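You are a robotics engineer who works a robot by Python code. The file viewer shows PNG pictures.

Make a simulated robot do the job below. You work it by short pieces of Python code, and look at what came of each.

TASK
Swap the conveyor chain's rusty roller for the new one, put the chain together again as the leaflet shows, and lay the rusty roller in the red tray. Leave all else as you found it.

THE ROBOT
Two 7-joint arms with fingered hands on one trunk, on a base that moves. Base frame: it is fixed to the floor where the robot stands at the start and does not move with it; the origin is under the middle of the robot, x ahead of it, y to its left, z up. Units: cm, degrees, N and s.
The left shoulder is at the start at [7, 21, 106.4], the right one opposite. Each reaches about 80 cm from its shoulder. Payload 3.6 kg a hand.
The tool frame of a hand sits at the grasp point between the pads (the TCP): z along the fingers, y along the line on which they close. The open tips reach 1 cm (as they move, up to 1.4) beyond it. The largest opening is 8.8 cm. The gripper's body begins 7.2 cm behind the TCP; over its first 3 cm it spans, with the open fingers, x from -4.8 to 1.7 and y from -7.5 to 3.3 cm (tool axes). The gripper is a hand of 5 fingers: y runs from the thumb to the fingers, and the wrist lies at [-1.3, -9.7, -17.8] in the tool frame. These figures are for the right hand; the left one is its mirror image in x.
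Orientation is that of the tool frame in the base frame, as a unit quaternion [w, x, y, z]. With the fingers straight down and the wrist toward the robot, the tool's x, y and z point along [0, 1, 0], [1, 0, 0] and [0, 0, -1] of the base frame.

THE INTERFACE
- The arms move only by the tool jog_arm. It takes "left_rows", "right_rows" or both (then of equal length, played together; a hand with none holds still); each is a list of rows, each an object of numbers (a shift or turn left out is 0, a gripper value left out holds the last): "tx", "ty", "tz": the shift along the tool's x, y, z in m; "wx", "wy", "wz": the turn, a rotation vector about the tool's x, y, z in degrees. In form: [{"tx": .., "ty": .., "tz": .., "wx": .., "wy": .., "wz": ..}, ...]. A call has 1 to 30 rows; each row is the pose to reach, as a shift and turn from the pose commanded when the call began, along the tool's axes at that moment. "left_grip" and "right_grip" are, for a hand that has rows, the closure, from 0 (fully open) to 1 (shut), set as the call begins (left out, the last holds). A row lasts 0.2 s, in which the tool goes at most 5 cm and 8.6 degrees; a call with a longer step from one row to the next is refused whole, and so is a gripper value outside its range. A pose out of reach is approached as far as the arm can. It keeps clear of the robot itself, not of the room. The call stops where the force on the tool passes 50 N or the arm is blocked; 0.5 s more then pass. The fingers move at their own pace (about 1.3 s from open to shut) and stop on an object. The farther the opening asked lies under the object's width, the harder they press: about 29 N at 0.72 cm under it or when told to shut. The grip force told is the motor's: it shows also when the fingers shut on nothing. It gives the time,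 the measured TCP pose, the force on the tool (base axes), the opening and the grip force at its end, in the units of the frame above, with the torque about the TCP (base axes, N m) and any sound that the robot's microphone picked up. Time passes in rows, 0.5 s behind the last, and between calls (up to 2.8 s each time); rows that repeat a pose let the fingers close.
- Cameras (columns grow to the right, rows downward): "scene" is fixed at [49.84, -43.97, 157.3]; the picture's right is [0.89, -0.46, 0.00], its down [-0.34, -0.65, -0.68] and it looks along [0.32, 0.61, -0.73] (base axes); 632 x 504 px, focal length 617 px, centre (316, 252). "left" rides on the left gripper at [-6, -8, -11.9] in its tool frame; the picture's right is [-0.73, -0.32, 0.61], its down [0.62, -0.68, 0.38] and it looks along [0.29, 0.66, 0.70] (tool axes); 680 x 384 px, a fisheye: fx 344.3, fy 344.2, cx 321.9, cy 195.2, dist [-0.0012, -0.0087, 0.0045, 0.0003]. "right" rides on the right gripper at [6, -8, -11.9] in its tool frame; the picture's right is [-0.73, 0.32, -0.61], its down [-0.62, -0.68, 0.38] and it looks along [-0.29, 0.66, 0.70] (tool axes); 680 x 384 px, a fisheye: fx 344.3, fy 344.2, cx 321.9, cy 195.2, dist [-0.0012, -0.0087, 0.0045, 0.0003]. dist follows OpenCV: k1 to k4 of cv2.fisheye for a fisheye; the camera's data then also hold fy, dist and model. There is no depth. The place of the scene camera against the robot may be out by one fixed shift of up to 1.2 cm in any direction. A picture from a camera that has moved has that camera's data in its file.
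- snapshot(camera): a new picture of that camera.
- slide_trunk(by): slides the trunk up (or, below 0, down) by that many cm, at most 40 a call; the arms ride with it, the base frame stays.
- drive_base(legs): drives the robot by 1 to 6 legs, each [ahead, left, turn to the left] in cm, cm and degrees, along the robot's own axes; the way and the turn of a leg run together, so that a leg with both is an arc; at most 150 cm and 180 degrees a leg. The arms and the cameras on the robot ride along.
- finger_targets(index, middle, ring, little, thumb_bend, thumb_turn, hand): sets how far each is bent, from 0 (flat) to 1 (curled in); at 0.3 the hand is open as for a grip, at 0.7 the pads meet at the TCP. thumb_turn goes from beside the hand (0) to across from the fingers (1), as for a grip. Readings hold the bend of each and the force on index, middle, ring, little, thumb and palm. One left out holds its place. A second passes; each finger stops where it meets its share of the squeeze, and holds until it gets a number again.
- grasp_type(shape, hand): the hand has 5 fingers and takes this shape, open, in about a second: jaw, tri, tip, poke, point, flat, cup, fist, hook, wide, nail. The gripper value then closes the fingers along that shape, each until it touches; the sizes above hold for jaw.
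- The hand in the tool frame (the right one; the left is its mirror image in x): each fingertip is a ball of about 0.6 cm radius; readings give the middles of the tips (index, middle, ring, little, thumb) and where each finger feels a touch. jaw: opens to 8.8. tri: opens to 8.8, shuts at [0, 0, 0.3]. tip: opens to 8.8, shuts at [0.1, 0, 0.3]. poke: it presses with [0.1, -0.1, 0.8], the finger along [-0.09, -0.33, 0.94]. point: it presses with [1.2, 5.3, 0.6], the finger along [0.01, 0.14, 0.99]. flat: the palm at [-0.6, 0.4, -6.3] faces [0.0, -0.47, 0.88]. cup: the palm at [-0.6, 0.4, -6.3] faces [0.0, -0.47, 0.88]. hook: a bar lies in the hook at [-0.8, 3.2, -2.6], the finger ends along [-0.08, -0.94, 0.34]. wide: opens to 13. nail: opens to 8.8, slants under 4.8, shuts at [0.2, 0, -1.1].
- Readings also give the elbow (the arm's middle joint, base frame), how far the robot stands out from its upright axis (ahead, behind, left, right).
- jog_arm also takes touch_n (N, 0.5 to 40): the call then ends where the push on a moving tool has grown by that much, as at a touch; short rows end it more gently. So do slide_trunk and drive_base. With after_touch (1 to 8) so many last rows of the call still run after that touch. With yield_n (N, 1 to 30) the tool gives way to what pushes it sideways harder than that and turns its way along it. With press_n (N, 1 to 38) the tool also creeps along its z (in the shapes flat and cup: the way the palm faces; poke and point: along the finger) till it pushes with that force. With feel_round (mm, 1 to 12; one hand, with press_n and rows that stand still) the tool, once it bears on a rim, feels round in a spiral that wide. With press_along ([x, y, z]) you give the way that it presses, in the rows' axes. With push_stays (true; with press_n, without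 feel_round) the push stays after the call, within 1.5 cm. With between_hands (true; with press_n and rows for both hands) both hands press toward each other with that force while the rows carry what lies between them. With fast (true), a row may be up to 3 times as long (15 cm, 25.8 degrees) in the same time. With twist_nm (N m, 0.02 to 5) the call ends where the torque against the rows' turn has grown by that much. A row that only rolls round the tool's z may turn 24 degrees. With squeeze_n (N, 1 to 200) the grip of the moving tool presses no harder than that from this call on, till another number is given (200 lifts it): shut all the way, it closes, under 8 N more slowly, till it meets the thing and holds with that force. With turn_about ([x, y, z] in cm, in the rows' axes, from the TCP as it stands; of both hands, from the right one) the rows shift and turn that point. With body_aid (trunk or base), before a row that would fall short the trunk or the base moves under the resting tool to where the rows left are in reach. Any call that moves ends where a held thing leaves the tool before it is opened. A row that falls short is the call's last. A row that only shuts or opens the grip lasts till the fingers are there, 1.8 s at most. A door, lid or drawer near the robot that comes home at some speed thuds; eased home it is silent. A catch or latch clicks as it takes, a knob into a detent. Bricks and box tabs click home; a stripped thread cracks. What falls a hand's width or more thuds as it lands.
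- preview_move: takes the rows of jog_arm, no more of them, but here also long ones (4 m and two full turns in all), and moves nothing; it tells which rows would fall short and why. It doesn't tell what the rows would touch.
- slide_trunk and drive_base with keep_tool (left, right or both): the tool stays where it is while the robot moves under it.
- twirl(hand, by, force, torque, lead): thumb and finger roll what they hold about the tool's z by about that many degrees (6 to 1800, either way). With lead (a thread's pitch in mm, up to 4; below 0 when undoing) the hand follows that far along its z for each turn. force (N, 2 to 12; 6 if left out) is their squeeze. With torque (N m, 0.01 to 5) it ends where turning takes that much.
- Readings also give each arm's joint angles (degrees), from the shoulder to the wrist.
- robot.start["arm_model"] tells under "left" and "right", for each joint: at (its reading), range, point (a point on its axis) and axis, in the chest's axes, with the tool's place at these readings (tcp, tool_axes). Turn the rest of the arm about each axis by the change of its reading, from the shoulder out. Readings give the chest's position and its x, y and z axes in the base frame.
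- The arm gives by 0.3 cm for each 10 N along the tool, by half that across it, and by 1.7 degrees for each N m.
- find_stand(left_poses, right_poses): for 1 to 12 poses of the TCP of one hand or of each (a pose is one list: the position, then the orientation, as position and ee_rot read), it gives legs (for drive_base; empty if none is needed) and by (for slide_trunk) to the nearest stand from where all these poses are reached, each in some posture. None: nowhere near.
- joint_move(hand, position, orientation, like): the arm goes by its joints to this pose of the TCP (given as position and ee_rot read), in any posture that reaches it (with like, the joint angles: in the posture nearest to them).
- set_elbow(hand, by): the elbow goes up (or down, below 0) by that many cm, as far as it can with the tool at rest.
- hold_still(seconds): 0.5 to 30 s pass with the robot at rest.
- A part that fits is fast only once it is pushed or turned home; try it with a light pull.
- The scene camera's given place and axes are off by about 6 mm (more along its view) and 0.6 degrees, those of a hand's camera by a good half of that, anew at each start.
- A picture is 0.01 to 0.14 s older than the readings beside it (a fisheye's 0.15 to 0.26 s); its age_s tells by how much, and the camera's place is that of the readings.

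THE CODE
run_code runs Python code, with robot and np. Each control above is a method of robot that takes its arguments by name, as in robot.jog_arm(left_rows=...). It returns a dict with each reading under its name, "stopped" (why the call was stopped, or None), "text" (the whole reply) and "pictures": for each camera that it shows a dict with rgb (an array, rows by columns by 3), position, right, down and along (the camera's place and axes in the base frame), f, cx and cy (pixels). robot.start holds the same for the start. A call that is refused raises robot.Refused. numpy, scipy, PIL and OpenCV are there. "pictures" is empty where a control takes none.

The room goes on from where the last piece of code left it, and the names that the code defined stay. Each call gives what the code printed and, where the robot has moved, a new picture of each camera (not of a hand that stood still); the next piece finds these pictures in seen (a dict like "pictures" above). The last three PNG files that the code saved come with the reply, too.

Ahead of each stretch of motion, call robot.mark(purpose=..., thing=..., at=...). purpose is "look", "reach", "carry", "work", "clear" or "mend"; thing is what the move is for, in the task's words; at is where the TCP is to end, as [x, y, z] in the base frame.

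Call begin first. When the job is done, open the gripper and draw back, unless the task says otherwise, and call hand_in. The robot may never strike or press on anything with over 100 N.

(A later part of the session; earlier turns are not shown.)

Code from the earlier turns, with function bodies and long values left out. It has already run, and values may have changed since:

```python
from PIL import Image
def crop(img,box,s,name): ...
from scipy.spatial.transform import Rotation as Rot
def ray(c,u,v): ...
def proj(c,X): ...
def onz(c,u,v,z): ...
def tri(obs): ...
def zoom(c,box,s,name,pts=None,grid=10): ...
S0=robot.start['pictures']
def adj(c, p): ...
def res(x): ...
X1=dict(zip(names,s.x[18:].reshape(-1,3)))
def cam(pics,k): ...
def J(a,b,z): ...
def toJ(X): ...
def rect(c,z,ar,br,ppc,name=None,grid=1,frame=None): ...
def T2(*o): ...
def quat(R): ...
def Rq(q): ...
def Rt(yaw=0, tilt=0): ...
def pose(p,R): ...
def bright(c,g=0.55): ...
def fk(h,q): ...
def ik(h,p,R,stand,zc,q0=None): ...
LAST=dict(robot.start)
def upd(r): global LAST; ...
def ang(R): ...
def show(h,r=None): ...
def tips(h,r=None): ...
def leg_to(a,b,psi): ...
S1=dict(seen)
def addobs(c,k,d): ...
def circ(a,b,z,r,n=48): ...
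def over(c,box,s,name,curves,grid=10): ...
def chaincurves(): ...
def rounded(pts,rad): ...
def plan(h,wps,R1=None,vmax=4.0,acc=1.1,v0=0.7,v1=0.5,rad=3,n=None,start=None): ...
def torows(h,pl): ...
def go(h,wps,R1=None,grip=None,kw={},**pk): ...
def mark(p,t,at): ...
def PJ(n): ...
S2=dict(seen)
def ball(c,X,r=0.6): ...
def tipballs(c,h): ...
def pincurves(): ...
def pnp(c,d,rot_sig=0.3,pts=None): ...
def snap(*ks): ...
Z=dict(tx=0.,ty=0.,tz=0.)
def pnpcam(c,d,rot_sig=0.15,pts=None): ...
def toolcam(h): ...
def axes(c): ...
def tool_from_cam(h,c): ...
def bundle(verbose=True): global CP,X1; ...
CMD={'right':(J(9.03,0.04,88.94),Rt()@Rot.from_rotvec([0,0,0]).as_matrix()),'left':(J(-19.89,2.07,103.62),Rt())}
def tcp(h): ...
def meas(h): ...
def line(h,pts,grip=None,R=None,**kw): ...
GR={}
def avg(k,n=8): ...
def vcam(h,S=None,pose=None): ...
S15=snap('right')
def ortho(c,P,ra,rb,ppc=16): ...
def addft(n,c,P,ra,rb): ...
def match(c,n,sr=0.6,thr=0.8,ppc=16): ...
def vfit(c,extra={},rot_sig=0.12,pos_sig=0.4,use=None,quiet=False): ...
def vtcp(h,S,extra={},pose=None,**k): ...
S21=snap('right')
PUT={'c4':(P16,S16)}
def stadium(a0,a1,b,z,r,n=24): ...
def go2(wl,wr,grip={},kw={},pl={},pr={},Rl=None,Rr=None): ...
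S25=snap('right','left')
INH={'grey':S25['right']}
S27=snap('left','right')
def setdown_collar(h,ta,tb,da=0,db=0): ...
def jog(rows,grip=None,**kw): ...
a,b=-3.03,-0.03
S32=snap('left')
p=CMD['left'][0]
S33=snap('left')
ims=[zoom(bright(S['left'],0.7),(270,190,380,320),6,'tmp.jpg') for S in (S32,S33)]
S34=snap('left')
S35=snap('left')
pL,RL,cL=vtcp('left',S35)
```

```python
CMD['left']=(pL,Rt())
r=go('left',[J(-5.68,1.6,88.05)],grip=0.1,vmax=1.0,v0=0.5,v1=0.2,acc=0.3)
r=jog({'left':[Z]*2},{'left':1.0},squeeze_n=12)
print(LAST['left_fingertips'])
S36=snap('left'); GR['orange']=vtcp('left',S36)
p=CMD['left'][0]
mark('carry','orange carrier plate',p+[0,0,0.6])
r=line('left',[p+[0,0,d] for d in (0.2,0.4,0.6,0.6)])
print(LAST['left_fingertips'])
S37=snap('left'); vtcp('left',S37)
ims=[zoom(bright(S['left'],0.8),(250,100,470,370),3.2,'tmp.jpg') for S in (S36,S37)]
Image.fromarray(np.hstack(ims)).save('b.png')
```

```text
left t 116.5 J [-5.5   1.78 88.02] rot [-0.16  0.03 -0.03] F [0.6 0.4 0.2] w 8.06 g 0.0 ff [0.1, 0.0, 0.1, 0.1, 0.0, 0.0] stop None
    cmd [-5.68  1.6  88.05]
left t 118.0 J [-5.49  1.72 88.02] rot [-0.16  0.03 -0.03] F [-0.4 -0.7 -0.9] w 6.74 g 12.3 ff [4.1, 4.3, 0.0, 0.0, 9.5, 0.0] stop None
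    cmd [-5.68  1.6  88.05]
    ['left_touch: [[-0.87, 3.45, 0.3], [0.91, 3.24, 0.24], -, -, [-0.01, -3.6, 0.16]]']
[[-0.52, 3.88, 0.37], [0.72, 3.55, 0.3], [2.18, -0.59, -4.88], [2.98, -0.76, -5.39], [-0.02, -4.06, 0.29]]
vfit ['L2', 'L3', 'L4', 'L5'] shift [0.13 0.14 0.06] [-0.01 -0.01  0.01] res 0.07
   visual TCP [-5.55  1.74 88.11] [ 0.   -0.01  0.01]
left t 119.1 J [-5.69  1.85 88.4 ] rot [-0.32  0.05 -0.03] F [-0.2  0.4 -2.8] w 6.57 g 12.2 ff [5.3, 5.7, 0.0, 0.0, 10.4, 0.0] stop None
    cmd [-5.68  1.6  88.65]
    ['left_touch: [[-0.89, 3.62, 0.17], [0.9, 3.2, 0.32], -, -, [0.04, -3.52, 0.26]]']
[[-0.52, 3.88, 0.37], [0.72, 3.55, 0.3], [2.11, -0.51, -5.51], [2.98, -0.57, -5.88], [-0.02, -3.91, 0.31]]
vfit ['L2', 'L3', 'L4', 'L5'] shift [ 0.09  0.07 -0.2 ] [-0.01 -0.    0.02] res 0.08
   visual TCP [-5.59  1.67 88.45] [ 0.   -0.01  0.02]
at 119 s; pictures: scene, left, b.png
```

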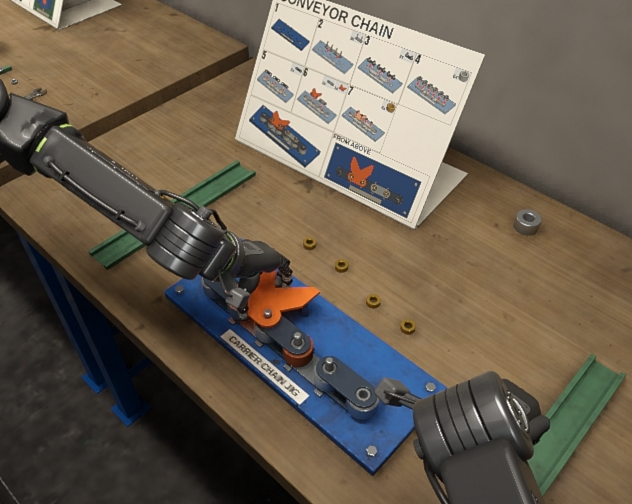

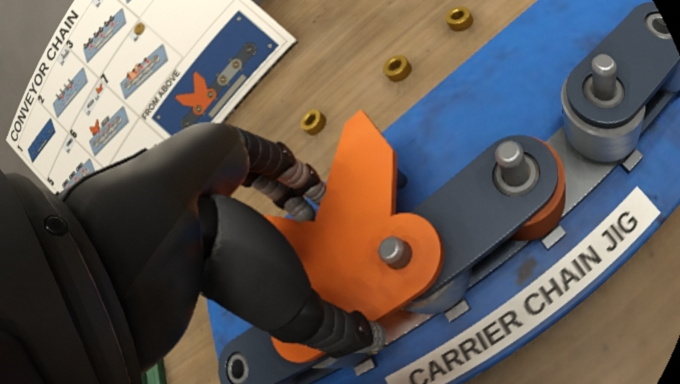

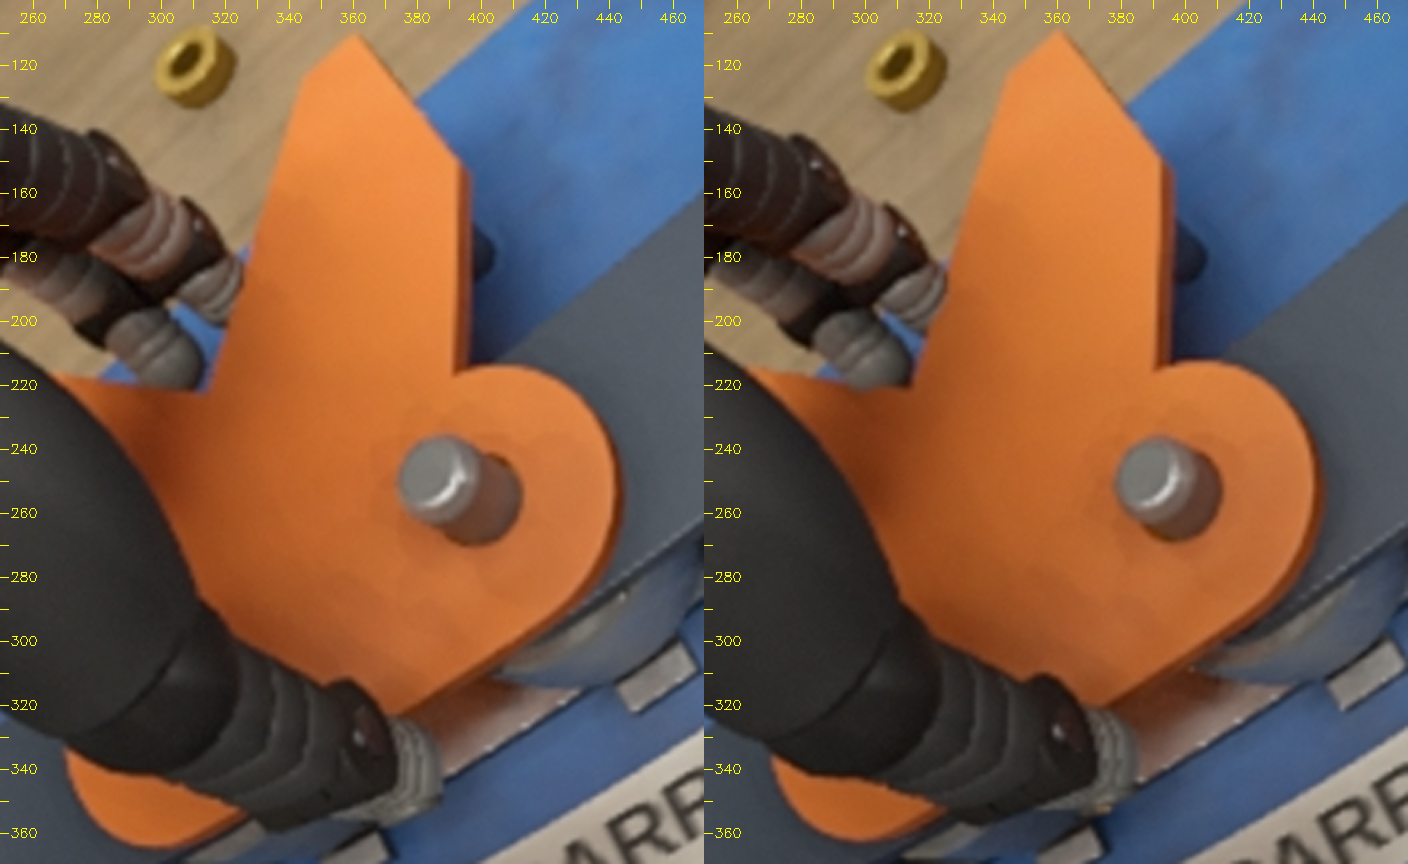

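```python
a,b,z=toJ(CMD['left'][0])
mark('carry','orange carrier plate',J(-34.75,11,83.55))
r=go('left',[J(a,b,92),J(-34.75,11,91),J(-34.75,11,85.3)],rad=[(1.7,4),4.5],vmax=3.2,acc=0.5,v0=0.35)
S38=snap('left','scene'); print(LAST['left_fingertips']); INH['orange']=S38['left']
rect(vcam('left',S38),83.05,(-44,-24),(0,26),40,'b.png')
zoom(bright(S38['left'],0.8),(250,100,470,370),3.2,'a.png');
```

```text
left t 123.6 J [-34.69  11.19  85.21] rot [-0.25 -0.04 -0.03] F [ 0.2 -1.  -2.8] w 6.54 g 12.2 ff [7.4, 7.8, 0.0, 0.0, 10.1, 0.1] stop None
    cmd [-34.75  11.    85.3 ]
    ['left_touch: [[-0.95, 3.58, 0.26], [1.09, 3.19, 0.25], -, -, [-0.13, -3.54, 0.12]]']
[[-0.65, 3.78, 0.36], [0.82, 3.53, 0.27], [2.11, -0.41, -5.53], [3.09, -0.52, -6.04], [-0.08, -3.99, 0.19]]
at 124 s; pictures: scene, left, b.png, a.png
```

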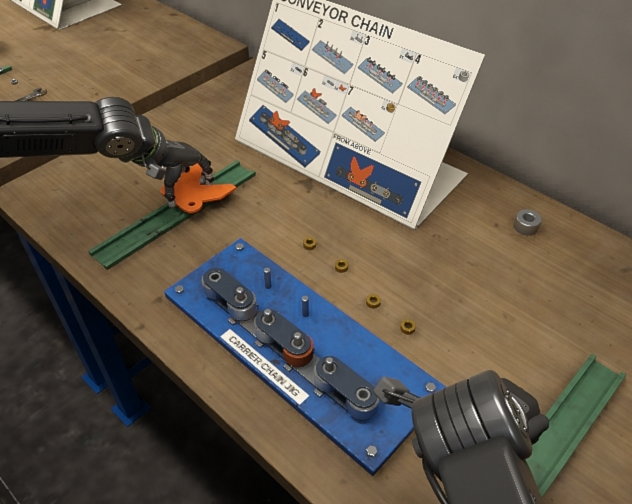

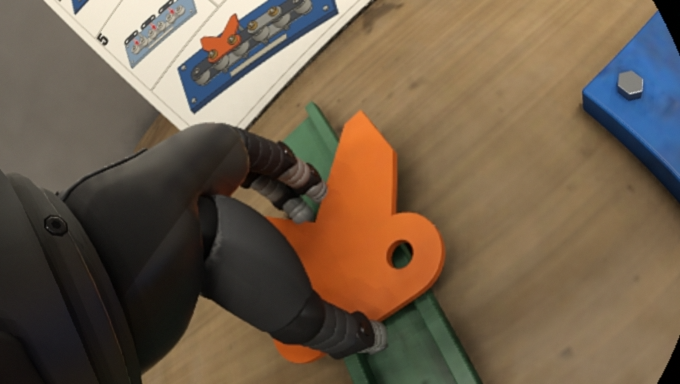

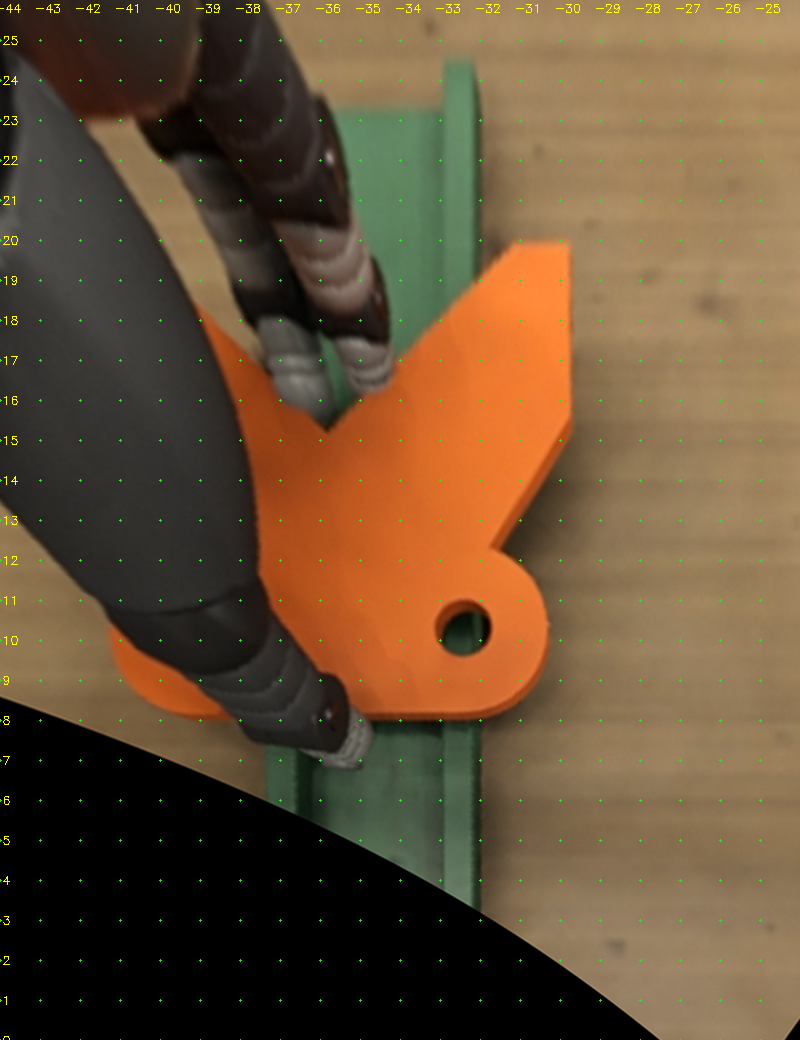

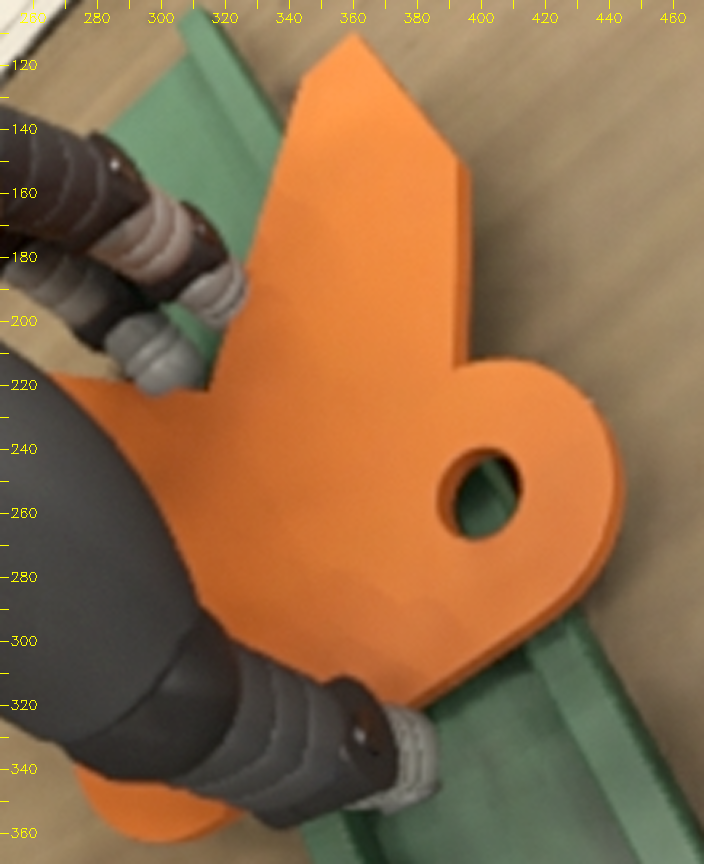

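```python
r=line('left',[J(-34.75,11,z) for z in (84.8,84.3,84.0,83.8,83.6,83.4,83.2,83.0)],touch_n=3.5)
if r['stopped']:
    mark('clear','orange carrier plate',J(-34.75,11,88))
    r=jog({'left':[Z]},{'left':0.08})
    PUT['orange']=(CMD['left'],snap('left'))
    mark('reach','middle inner plate',J(0.1,-0.05,87.45))
    r=go('left',[J(-34.75,11,93),J(0.1,-0.05,95),J(0.1,-0.05,90.8)],rad=[(6,8),(8,3.5)])
    r=upd(robot.hold_still(seconds=0.5))
    S39=snap('left'); pL,RL,cL=vtcp('left',S39)
    zoom(bright(PUT['orange'][1]['left'],0.8),(250,100,470,370),3.2,'b.png')
    over(bright(cL,0.8),(270,150,480,360),6,'a.png',[stadium(-2.73,3.03,-0.05,87.35,1.75),circ(3.03,-0.06,89.34,0.38,12),circ(3.03,-0.06,87.43,0.85,24),circ(3.03,-0.06,86.9,2.0,48)])
```

```text
left t 125.7 J [-34.63  11.02  83.57] rot [-0.09 -0.07 -0.03] F [-1.   1.1 -1.4] w 6.42 g 12.2 ff [7.0, 7.2, 0.0, 0.0, 10.2, 0.0] stop stopped in row 8 (left hand): the force on the tool changed by as much as was asked; the commanded pose now lies on the row's line, as far along as the tool got
    cmd [-34.75  11.    83.57]
    ['left_touch: [[-0.92, 3.56, 0.38], [1.01, 3.16, 0.32], -, -, [0.16, -3.57, 0.08]]']
left t 127.4 J [-34.53  11.15  83.43] rot [-0.16  0.03 -0.03] F [ 0.2 -0.3 -0.2] w 8.09 g 0.1 ff [0.0, 0.1, 0.0, 0.1, 0.0, 0.0] stop None
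    cmd [-34.75  11.    83.57]
left t 131.6 J [ 0.02  0.06 90.55] rot [-0.16  0.03 -0.03] F [-0.3 -0.3  1. ] w 8.09 g 0.1 ff [0.1, 0.1, 0.0, 0.0, 0.0, 0.0] stop None
    cmd [ 0.1  -0.05 90.8 ]
vfit ['L3', 'L4', 'L5'] shift [-0.03 -0.07 -0.23] [-0.01  0.    0.03] res 0.14
   visual TCP [ 0.07 -0.12 90.57] [-0.   -0.01  0.03]
at 132 s; pictures: scene, left, b.png, a.png
```

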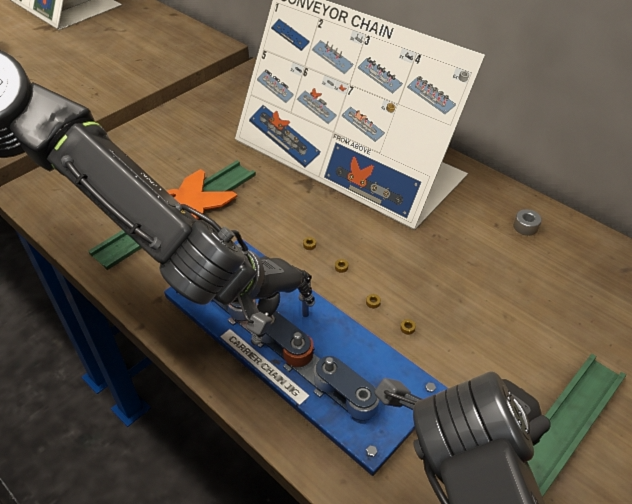

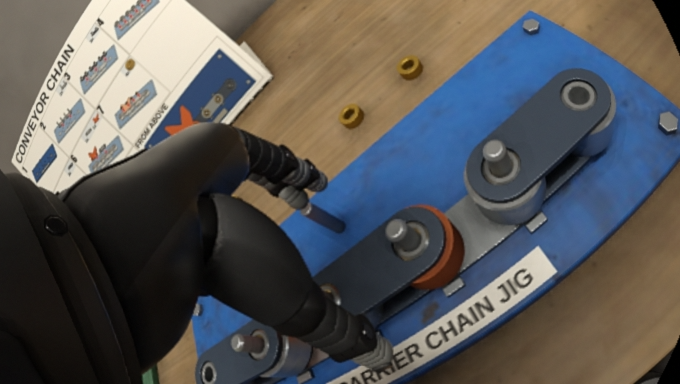

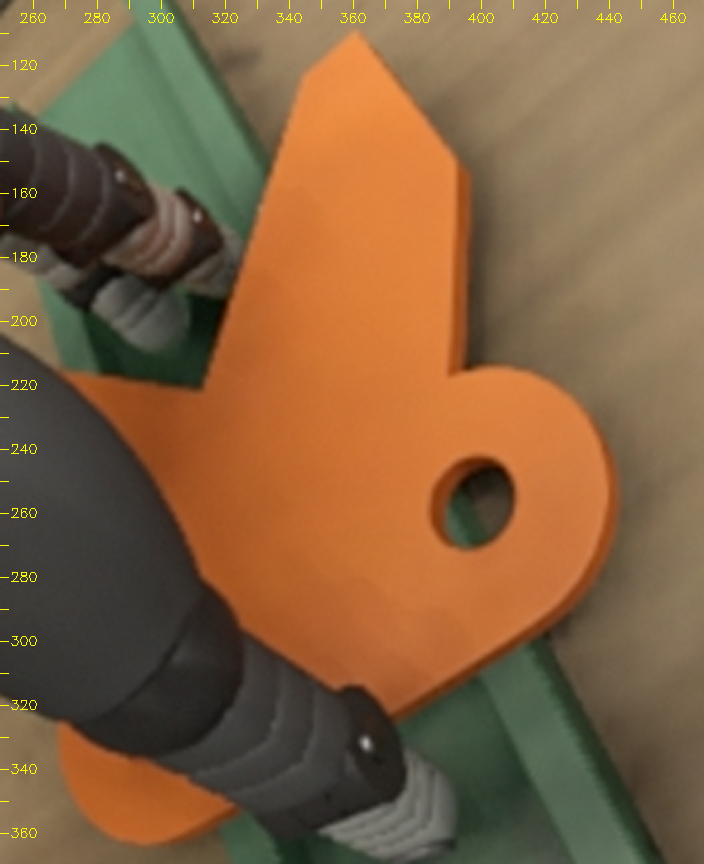

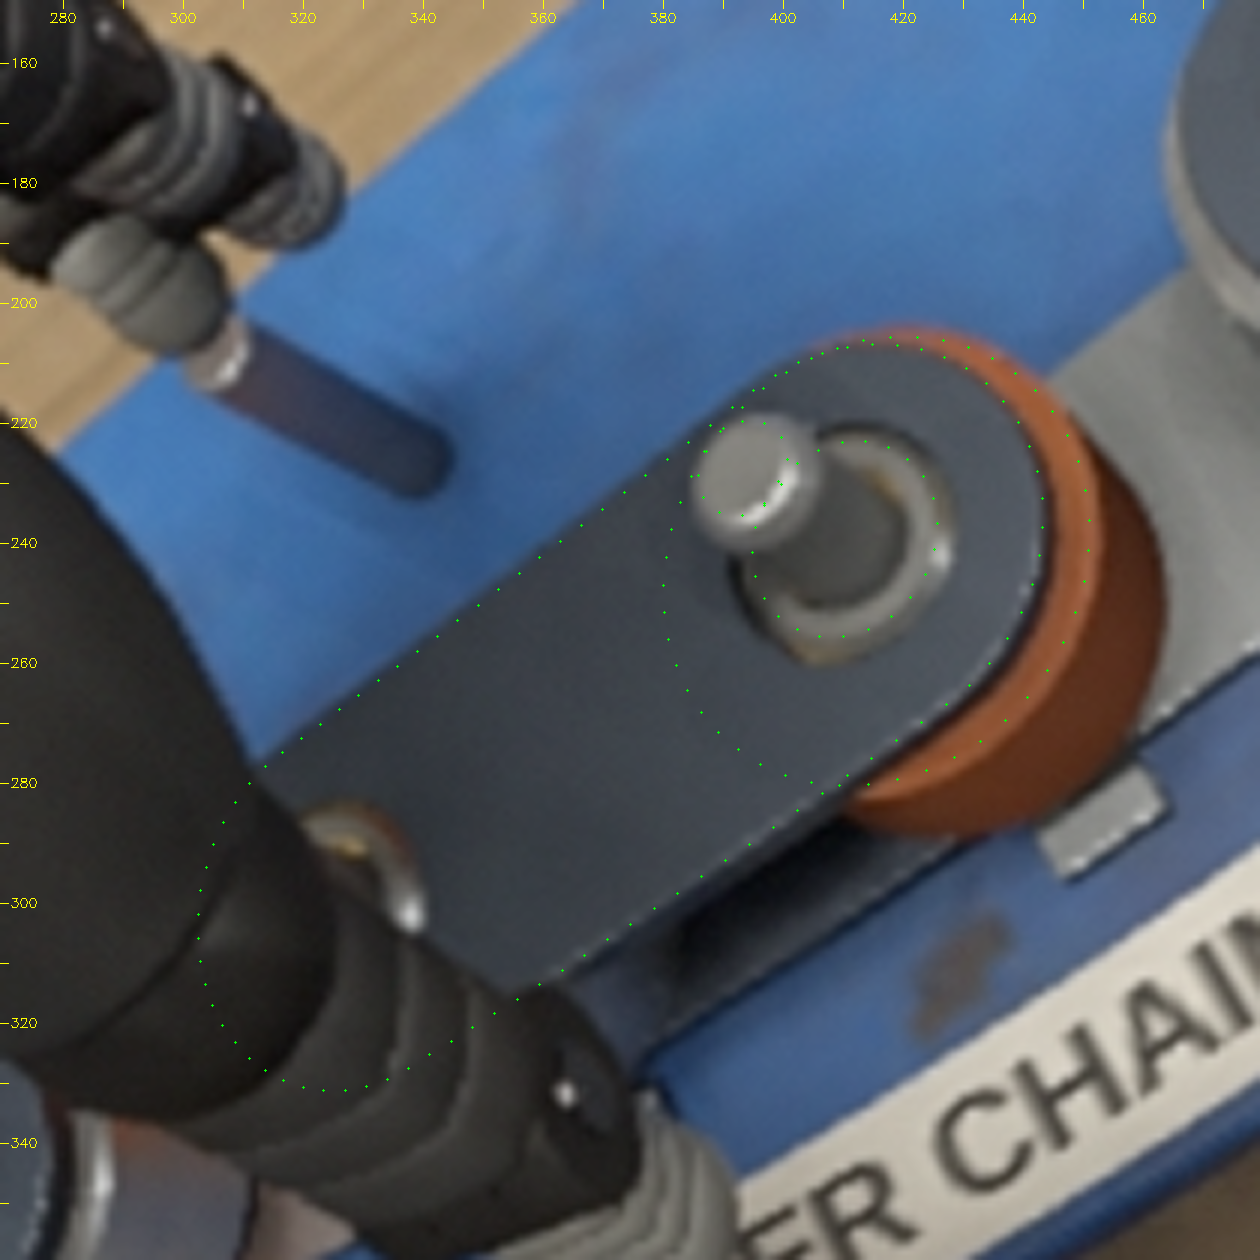

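```python
print(toJ(onz(cL,305,209,87.6)),toJ(onz(cL,338.5,226,83.7)))
CMD['left']=(pL,Rt())
r=go('left',[J(0.08,-0.08,87.42)],grip=0.46,vmax=1.0,v0=0.3,v1=0.2,acc=0.25)
r=jog({'left':[Z]*2},{'left':1.0},squeeze_n=10)
print(LAST['left_fingertips'])
S40=snap('left'); GR['dark']=vtcp('left',S40)
p=CMD['left'][0]
mark('carry','middle inner plate',p+[0,0,0.6])
r=line('left',[p+[0,0,d] for d in (0.2,0.4,0.6,0.6)])
print(LAST['left_fingertips'])
S41=snap('left'); vtcp('left',S41)
ims=[zoom(bright(S['left'],0.7),(250,160,450,350),3.6,'tmp.jpg') for S in (S40,S41)]
Image.fromarray(np.hstack(ims)).save('b.png')
```

```text
[-1.636  6.03  87.6  ] [-1.65   6.252 83.7  ]
left t 133.8 J [ 0.27  0.21 87.44] rot [-0.16  0.03 -0.03] F [ 0.5 -0.1  0.3] w 4.69 g 0.0 ff [0.0, 0.0, 0.0, 0.1, 0.0, 0.1] stop None
    cmd [ 0.08 -0.08 87.42]
left t 135.6 J [ 0.26  0.2  87.43] rot [-0.16  0.03 -0.03] F [ 0.4 -0.9  0.1] w 2.96 g 9.8 ff [5.0, 4.5, 0.0, 0.0, 9.7, 0.0] stop None
    cmd [ 0.08 -0.08 87.42]
    ['left_touch: [[-0.68, 1.64, 0.36], [0.65, 1.6, 0.32], -, -, [0.0, -1.87, 0.33]]']
[[-0.66, 1.92, 0.29], [0.65, 2.03, 0.29], [2.15, -0.65, -5.06], [2.87, -0.7, -5.66], [-0.02, -2.32, 0.29]]
vfit ['L3', 'L4', 'L5'] shift [0.11 0.21 0.09] [-0.01 -0.01  0.04] res 0.16
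   visual TCP [ 0.18  0.13 87.51] [ 0.   -0.01  0.04]
left t 136.6 J [ 0.05  0.26 88.  ] rot [-0.16  0.03 -0.03] F [-0.9  1.3 -1.4] w 2.99 g 9.8 ff [5.0, 4.5, 0.1, 0.0, 9.6, 0.1] stop None
    cmd [ 0.08 -0.08 88.02]
    ['left_touch: [[-0.71, 1.66, 0.27], [0.72, 1.63, 0.27], -, -, [0.0, -1.91, 0.28]]']
[[-0.66, 1.92, 0.29], [0.65, 2.03, 0.29], [2.13, -0.41, -5.49], [3.14, -0.52, -5.88], [-0.02, -2.32, 0.29]]
vfit ['L3', 'L4', 'L5'] shift [ 0.03  0.14 -0.09] [-0.01 -0.01  0.05] res 0.15
   visual TCP [ 0.11  0.06 87.93] [ 0.   -0.01  0.05]
at 137 s; pictures: scene, left, b.png
```

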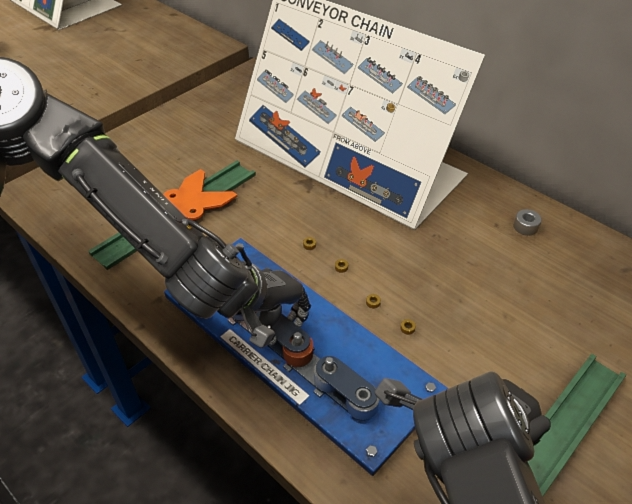

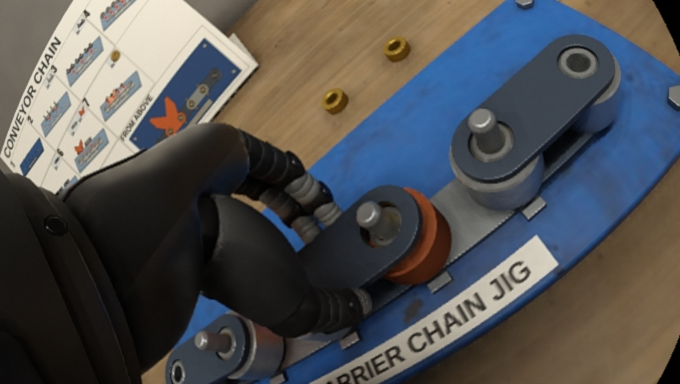

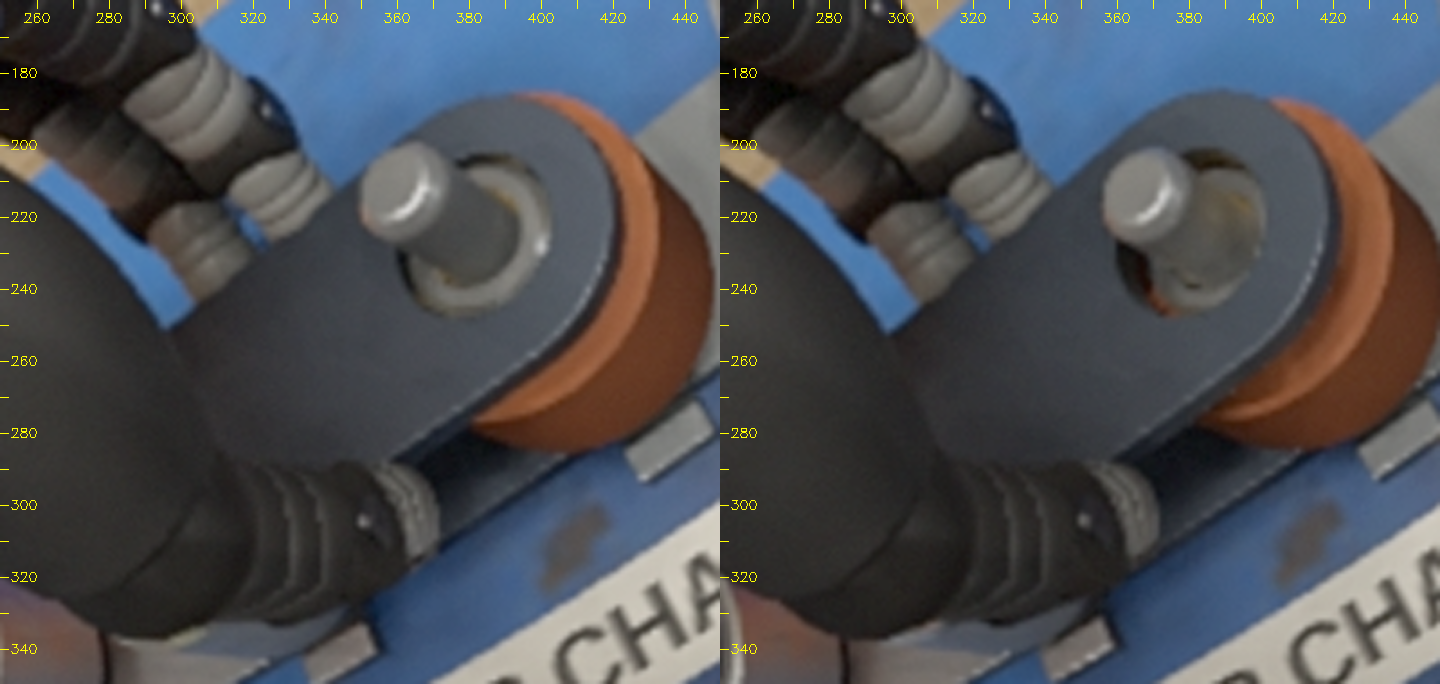

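```python
a,b,z=toJ(CMD['left'][0])
mark('carry','middle inner plate',J(-34.75,-1,83.55))
pll=plan('left',[J(a,b,92.3),J(-34.75,-1,91.5),J(-34.75,-1,85.3)],rad=[(1.6,4),4.5],vmax=3.5,acc=0.5,v0=0.4)
n=len(pll); print(n)
plr=[CMD['right']]*5+plan('right',[J(3.03,-0.06,96),J(3.03,-0.06,91.3)],rad=(8,4),n=n-5)
r=jog({'left':torows('left',pll),'right':torows('right',plr)},{'right':0.33})
INH['dark']=snap('left')['left']
r=line('left',[J(-34.75,-1,z) for z in (84.8,84.3,84.0,83.8,83.6,83.4,83.2,83.0)],touch_n=3)
if r['stopped']:
    mark('clear','middle inner plate',J(-34.75,-1,88))
    r=jog({'left':[Z]},{'left':0.46})
    PUT['dark']=(CMD['left'],snap('left'))
    zoom(bright(PUT['dark'][1]['left'],0.7),(250,160,450,350),3.6,'b.png')
S42=snap('right'); pR,RR,cR=vtcp('right',S42)
over(bright(cR,0.8),(150,170,370,380),6,'a.png',[circ(3.03,-0.06,89.34,0.38,12),circ(3.03,-0.06,87.43,0.85,24),circ(3.03,-0.06,86.85,2.05,48),circ(3.03,-0.06,84.65,2.05,48)]);
```

```text
18
left t 141.7 J [-34.66  -0.82  85.24] rot [-0.19 -0.13 -0.03] F [ 0.1  0.6 -1.3] w 2.8 g 10.2 ff [4.4, 4.8, 0.0, 0.0, 9.3, 0.0] stop None
    cmd [-34.75  -1.    85.3 ]
right t 141.7 J [ 3.28 -0.21 91.22] rot [-0.09 -0.07 -0.03] F [-0.4  0.8 -0.4] w 5.98 g 0.0 ff [0.0, 0.0, 0.0, 0.1, 0.0, 0.0] stop None
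    cmd [ 3.03 -0.06 91.3 ]
    ['left_touch: [[-0.65, 1.72, 0.39], [0.83, 1.69, 0.39], -, -, [-0.01, -1.91, 0.34]]']
left t 144.0 J [-34.49  -0.66  83.4 ] rot [-0.19 -0.13 -0.03] F [ 0.6 -1.   0.5] w 2.8 g 9.6 ff [4.5, 4.7, 0.0, 0.0, 9.8, 0.1] stop stopped in row 8 (left hand): the force on the tool changed by as much as was asked; the commanded pose now lies on the row's line, as far along as the tool got
    cmd [-34.75  -1.    83.4 ]
    ['left_touch: [[-0.67, 1.69, 0.42], [0.79, 1.63, 0.41], -, -, [-0.04, -1.85, 0.29]]']
left t 145.6 J [-34.46  -0.71  83.39] rot [-0.19 -0.13 -0.03] F [-0.6  0.3 -0.4] w 4.84 g 0.1 ff [0.1, 0.0, 0.0, 0.1, 0.0, 0.1] stop None
    cmd [-34.75  -1.    83.4 ]
vfit ['L0', 'L1', 'L2', 'L3', 'L4', 'L5'] shift [ 0.26 -0.2  -0.02] [-0.01  0.    0.03] res 0.14
   visual TCP [ 3.29 -0.26 91.28] [-0.01 -0.01  0.03]
at 146 s; pictures: scene, right, left, b.png, a.png
```

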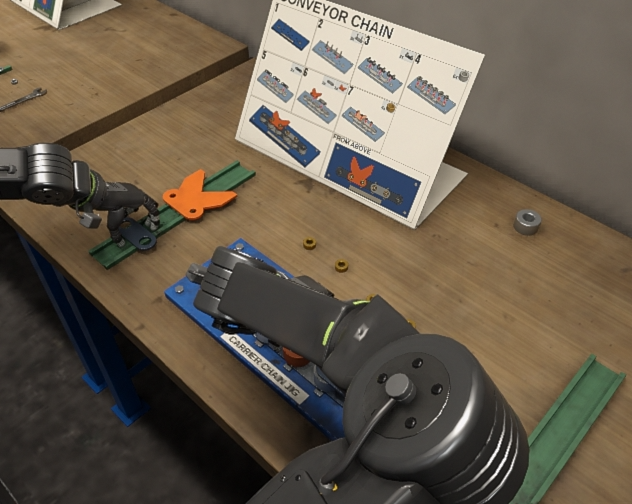

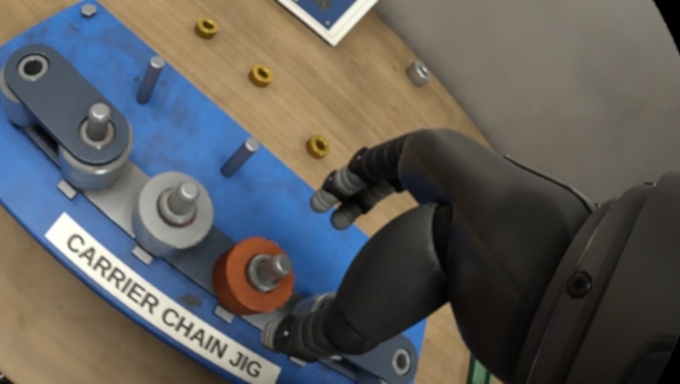

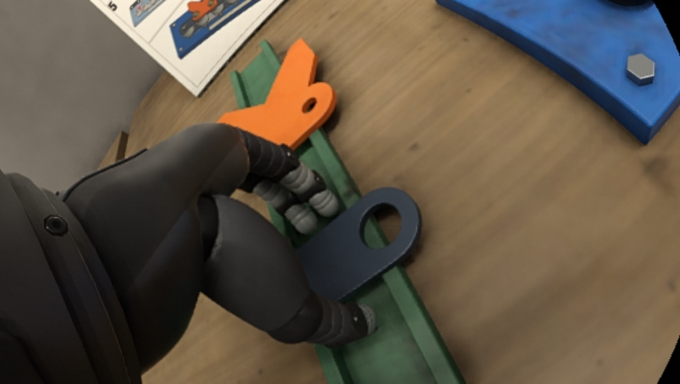

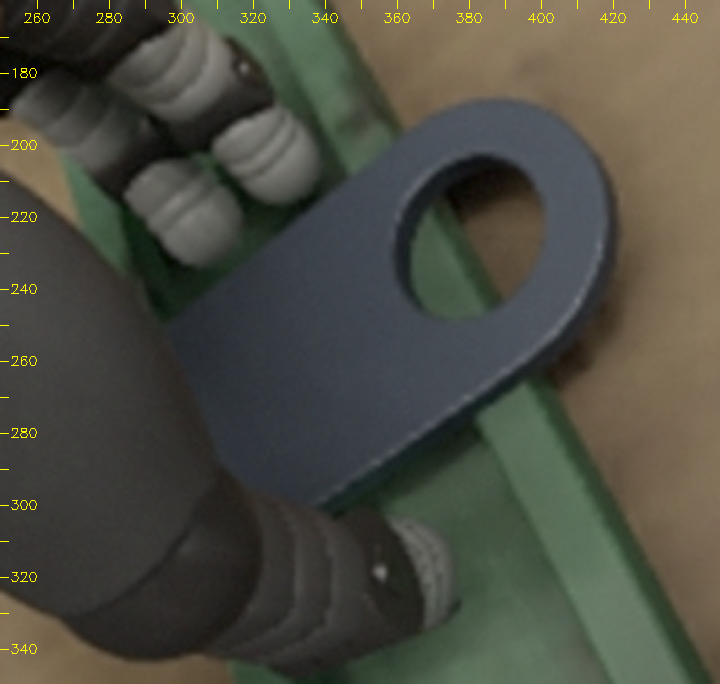

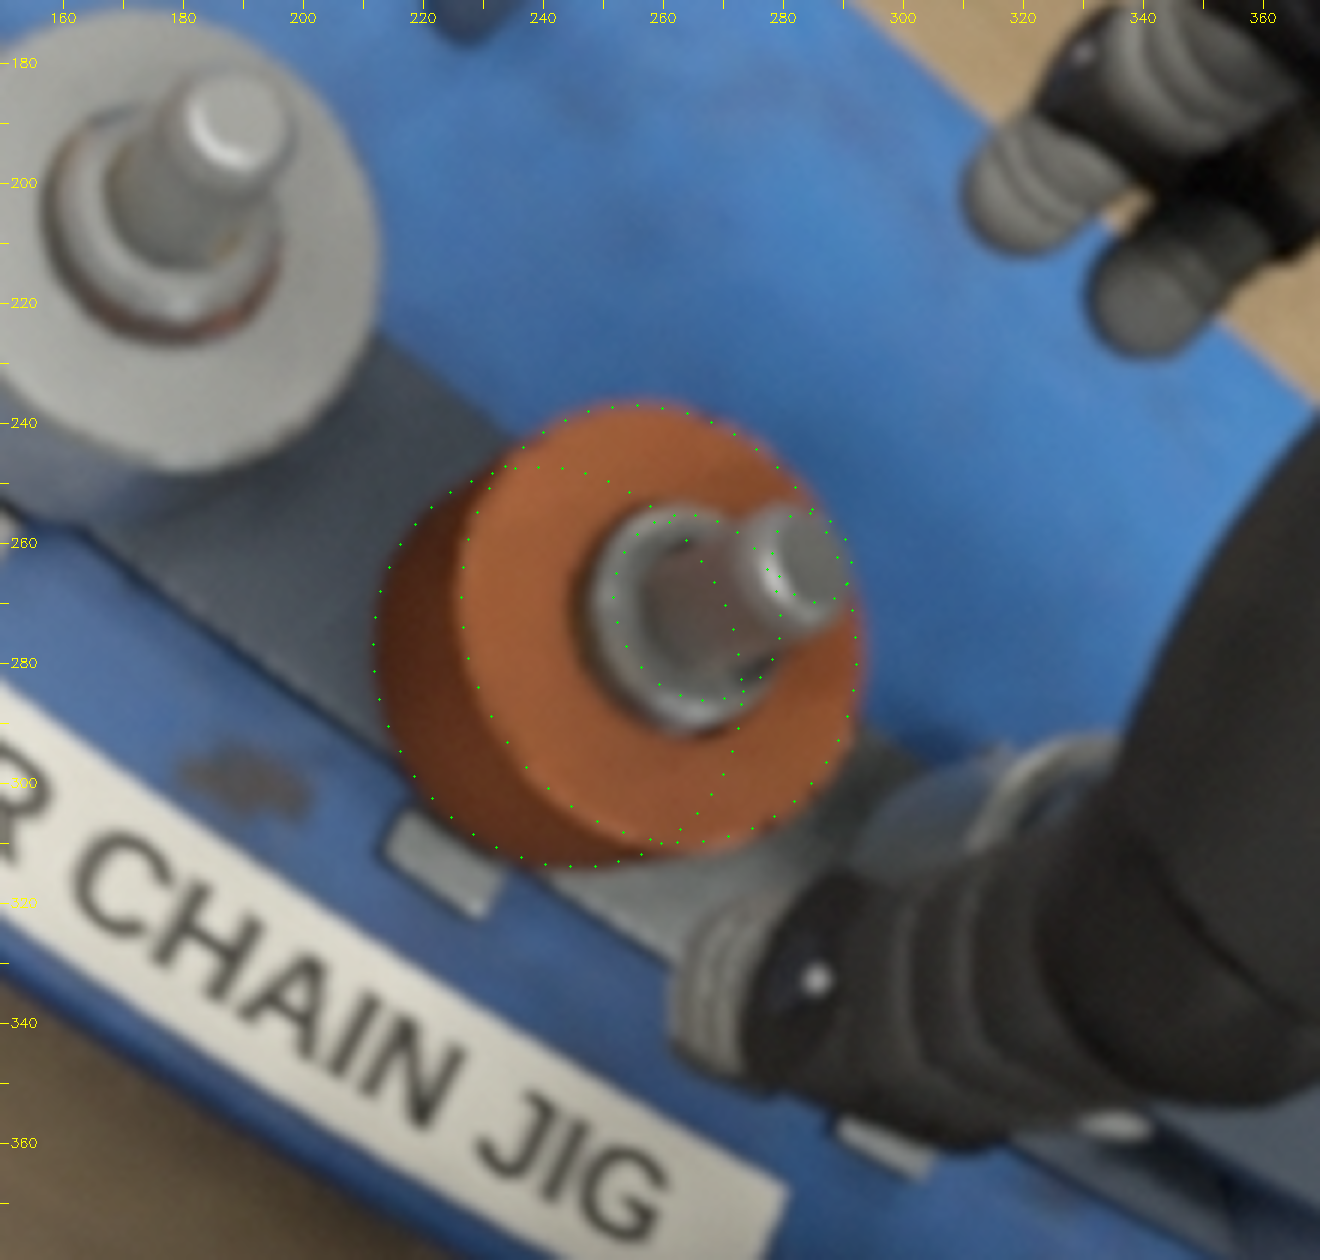

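```python
c27=cam(S27,'right'); c1=cam(S1,'right'); c25=cam(S25,'right')
ims=[rect(c,84.5,(36,66),(-16,18),16,None,grid=2) for c in (c27,c1,c25)]
Image.fromarray(np.hstack(ims)).save('a.png')
ims=[]
for S,(u,v) in ((S15,(423,33)),(S21,(461,80)),(S42,(418,73)),(S2,(393,53))):
    ims.append(zoom(S['right'],(u-25,v-25,u+25,v+25),7,'tmp.jpg'))
Image.fromarray(np.hstack(ims)).save('b.png')
zoom(bright(S27['right'],0.8),(320,280,480,384),6,'c.png');
```

```text
at 146 s; pictures: a.png, b.png, c.png
```

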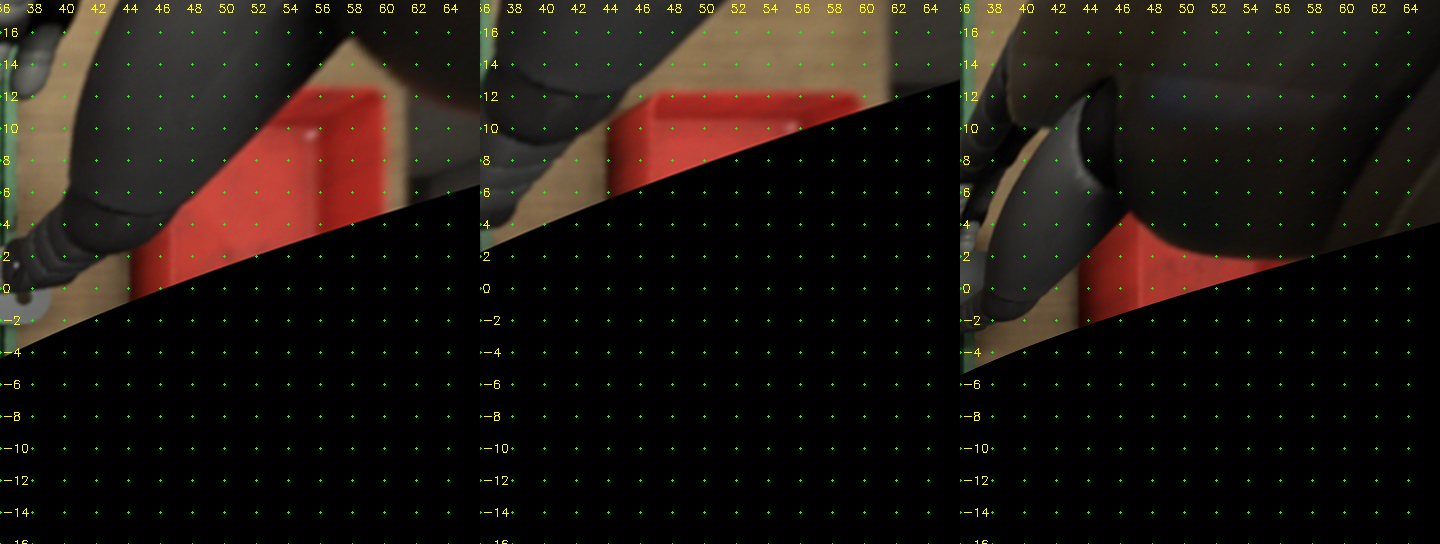

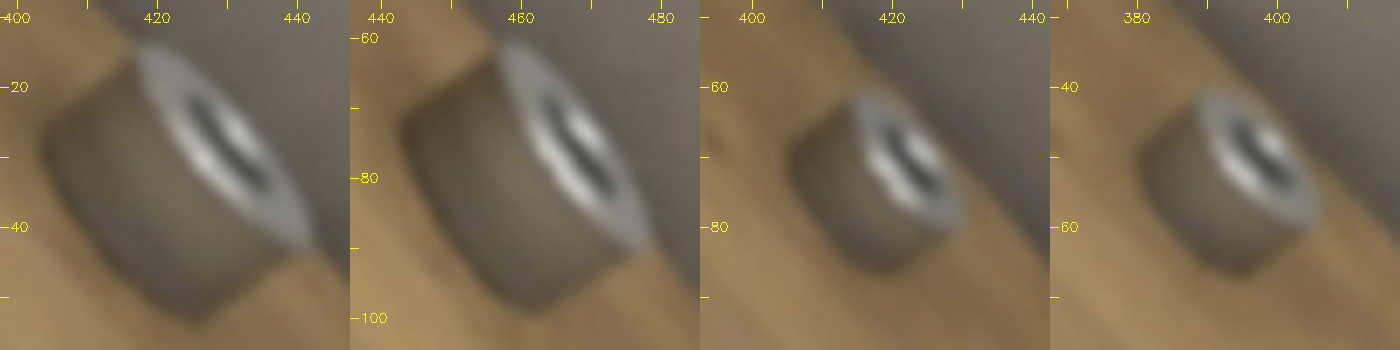

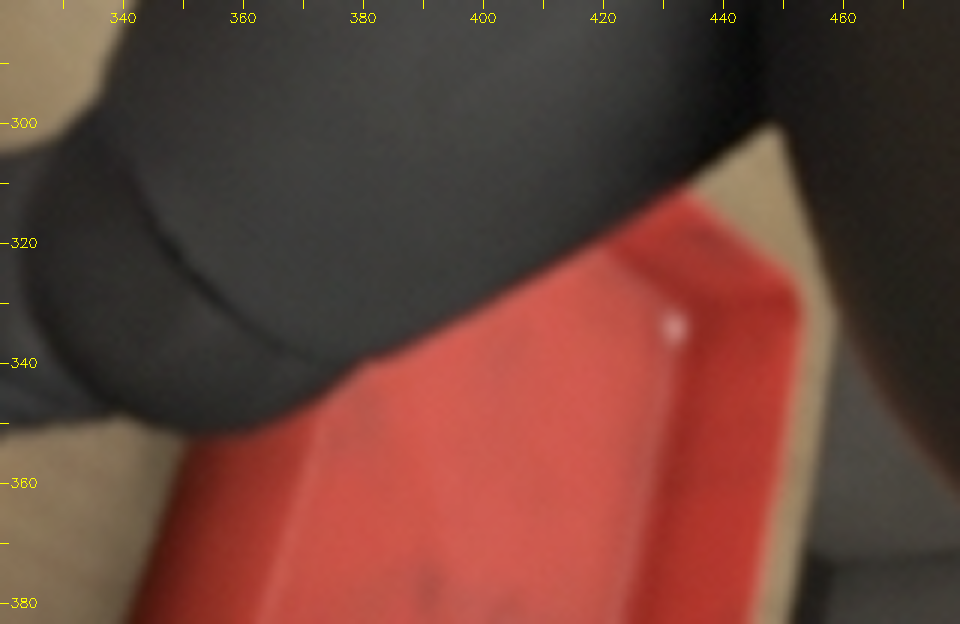

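```python
NR,e=tri([(cam(S15,'right'),429.7,28.3),(cam(S21,'right'),467.6,75.7),(cR,422.7,70.5),(cam(S2,'right'),397.4,50),(cam(S1,'right'),283.8,40.3),(cam(S0,'scene'),528.4,217)]); print(toJ(NR),e)
CMD['right']=(pR,Rt())
mark('reach','rusty roller',J(3.03,-0.02,86.3))
r=go2([J(-34.75,-1,93),J(-32,-4,99)],[J(3.03,-0.02,90),J(3.03,-0.02,86.3)],pl=dict(rad=4),pr=dict(vmax=1.2,v0=0.5,v1=0.25,acc=0.3,rad=1))
r=jog({'right':[Z]*2},{'right':1.0},squeeze_n=12)
print(LAST['right_fingertips'])
S43=snap('right'); GR['roller']=vtcp('right',S43)
p=CMD['right'][0]
mark('carry','rusty roller',p+[0,0,0.8])
r=line('right',[p+[0,0,d] for d in (0.25,0.5,0.8,0.8)])
print(LAST['right_fingertips'])
S44=snap('right'); vtcp('right',S44)
ims=[zoom(bright(S['right'],0.7),(230,170,400,350),4,'tmp.jpg') for S in (S43,S44)]
Image.fromarray(np.hstack(ims)).save('b.png')
```

```text
[12.127 46.694 84.401] [array([ 0.6, -0.8]), array([0.7, 0. ]), array([-0.6, -0.1]), array([-0.6,  0.3]), array([0.5, 0.2]), array([-0.1,  0.2])]
left t 147.6 J [-31.7   -3.74  99.13] rot [-0.19 -0.13 -0.03] F [-0.3  0.2  0.8] w 4.83 g 0.1 ff [0.0, 0.0, 0.1, 0.0, 0.0, 0.0] stop None
    cmd [-32.  -4.  99.]
right t 147.6 J [ 3.01  0.03 86.44] rot [-0.09 -0.07 -0.03] F [-0.8  0.6  0.2] w 5.98 g 0.1 ff [0.1, 0.1, 0.0, 0.0, 0.0, 0.1] stop None
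    cmd [ 3.03 -0.02 86.3 ]
right t 149.4 J [ 3.03  0.02 86.41] rot [-0.09 -0.07 -0.03] F [ 0.3 -1.  -0.6] w 3.68 g 8.6 ff [3.7, 1.9, 0.1, 0.0, 5.8, 0.0] stop None
    cmd [ 3.03 -0.02 86.3 ]
    ['right_touch: [[0.75, 1.98, 0.36], [-0.64, 1.89, 0.3], -, -, [0.09, -2.1, 0.2]]']
[[0.75, 2.29, 0.34], [-0.77, 2.31, 0.29], [-2.11, -0.65, -4.81], [-3.05, -0.73, -5.32], [0.09, -2.46, 0.16]]
vfit ['L0', 'L1', 'L2', 'L3', 'L4'] shift [0.   0.02 0.09] [-0.01 -0.    0.04] res 0.13
   visual TCP [ 3.03  0.01 86.39] [ 0.   -0.01  0.04]
right t 150.9 J [ 2.93  0.1  87.12] rot [-0.09 -0.07 -0.03] F [-0.   0.2 -1.8] w 3.35 g 12.4 ff [6.3, 4.1, 0.0, 0.0, 10.1, 0.0] stop None
    cmd [ 3.03 -0.02 87.1 ]
    ['right_touch: [[0.66, 1.89, 0.37], [-0.61, 1.78, 0.3], -, -, [0.09, -2.09, 0.29]]']
[[0.74, 2.29, 0.36], [-0.66, 2.2, 0.3], [-2.03, -0.51, -5.45], [-2.96, -0.45, -5.85], [0.02, -2.48, 0.28]]
vfit ['L0', 'L1', 'L2', 'L3', 'L4'] shift [0.01 0.01 0.15] [ 0.   -0.    0.02] res 0.07
   visual TCP [ 3.04 -0.01 87.25] [0.   0.   0.02]
at 151 s; pictures: scene, right, left, b.png
```

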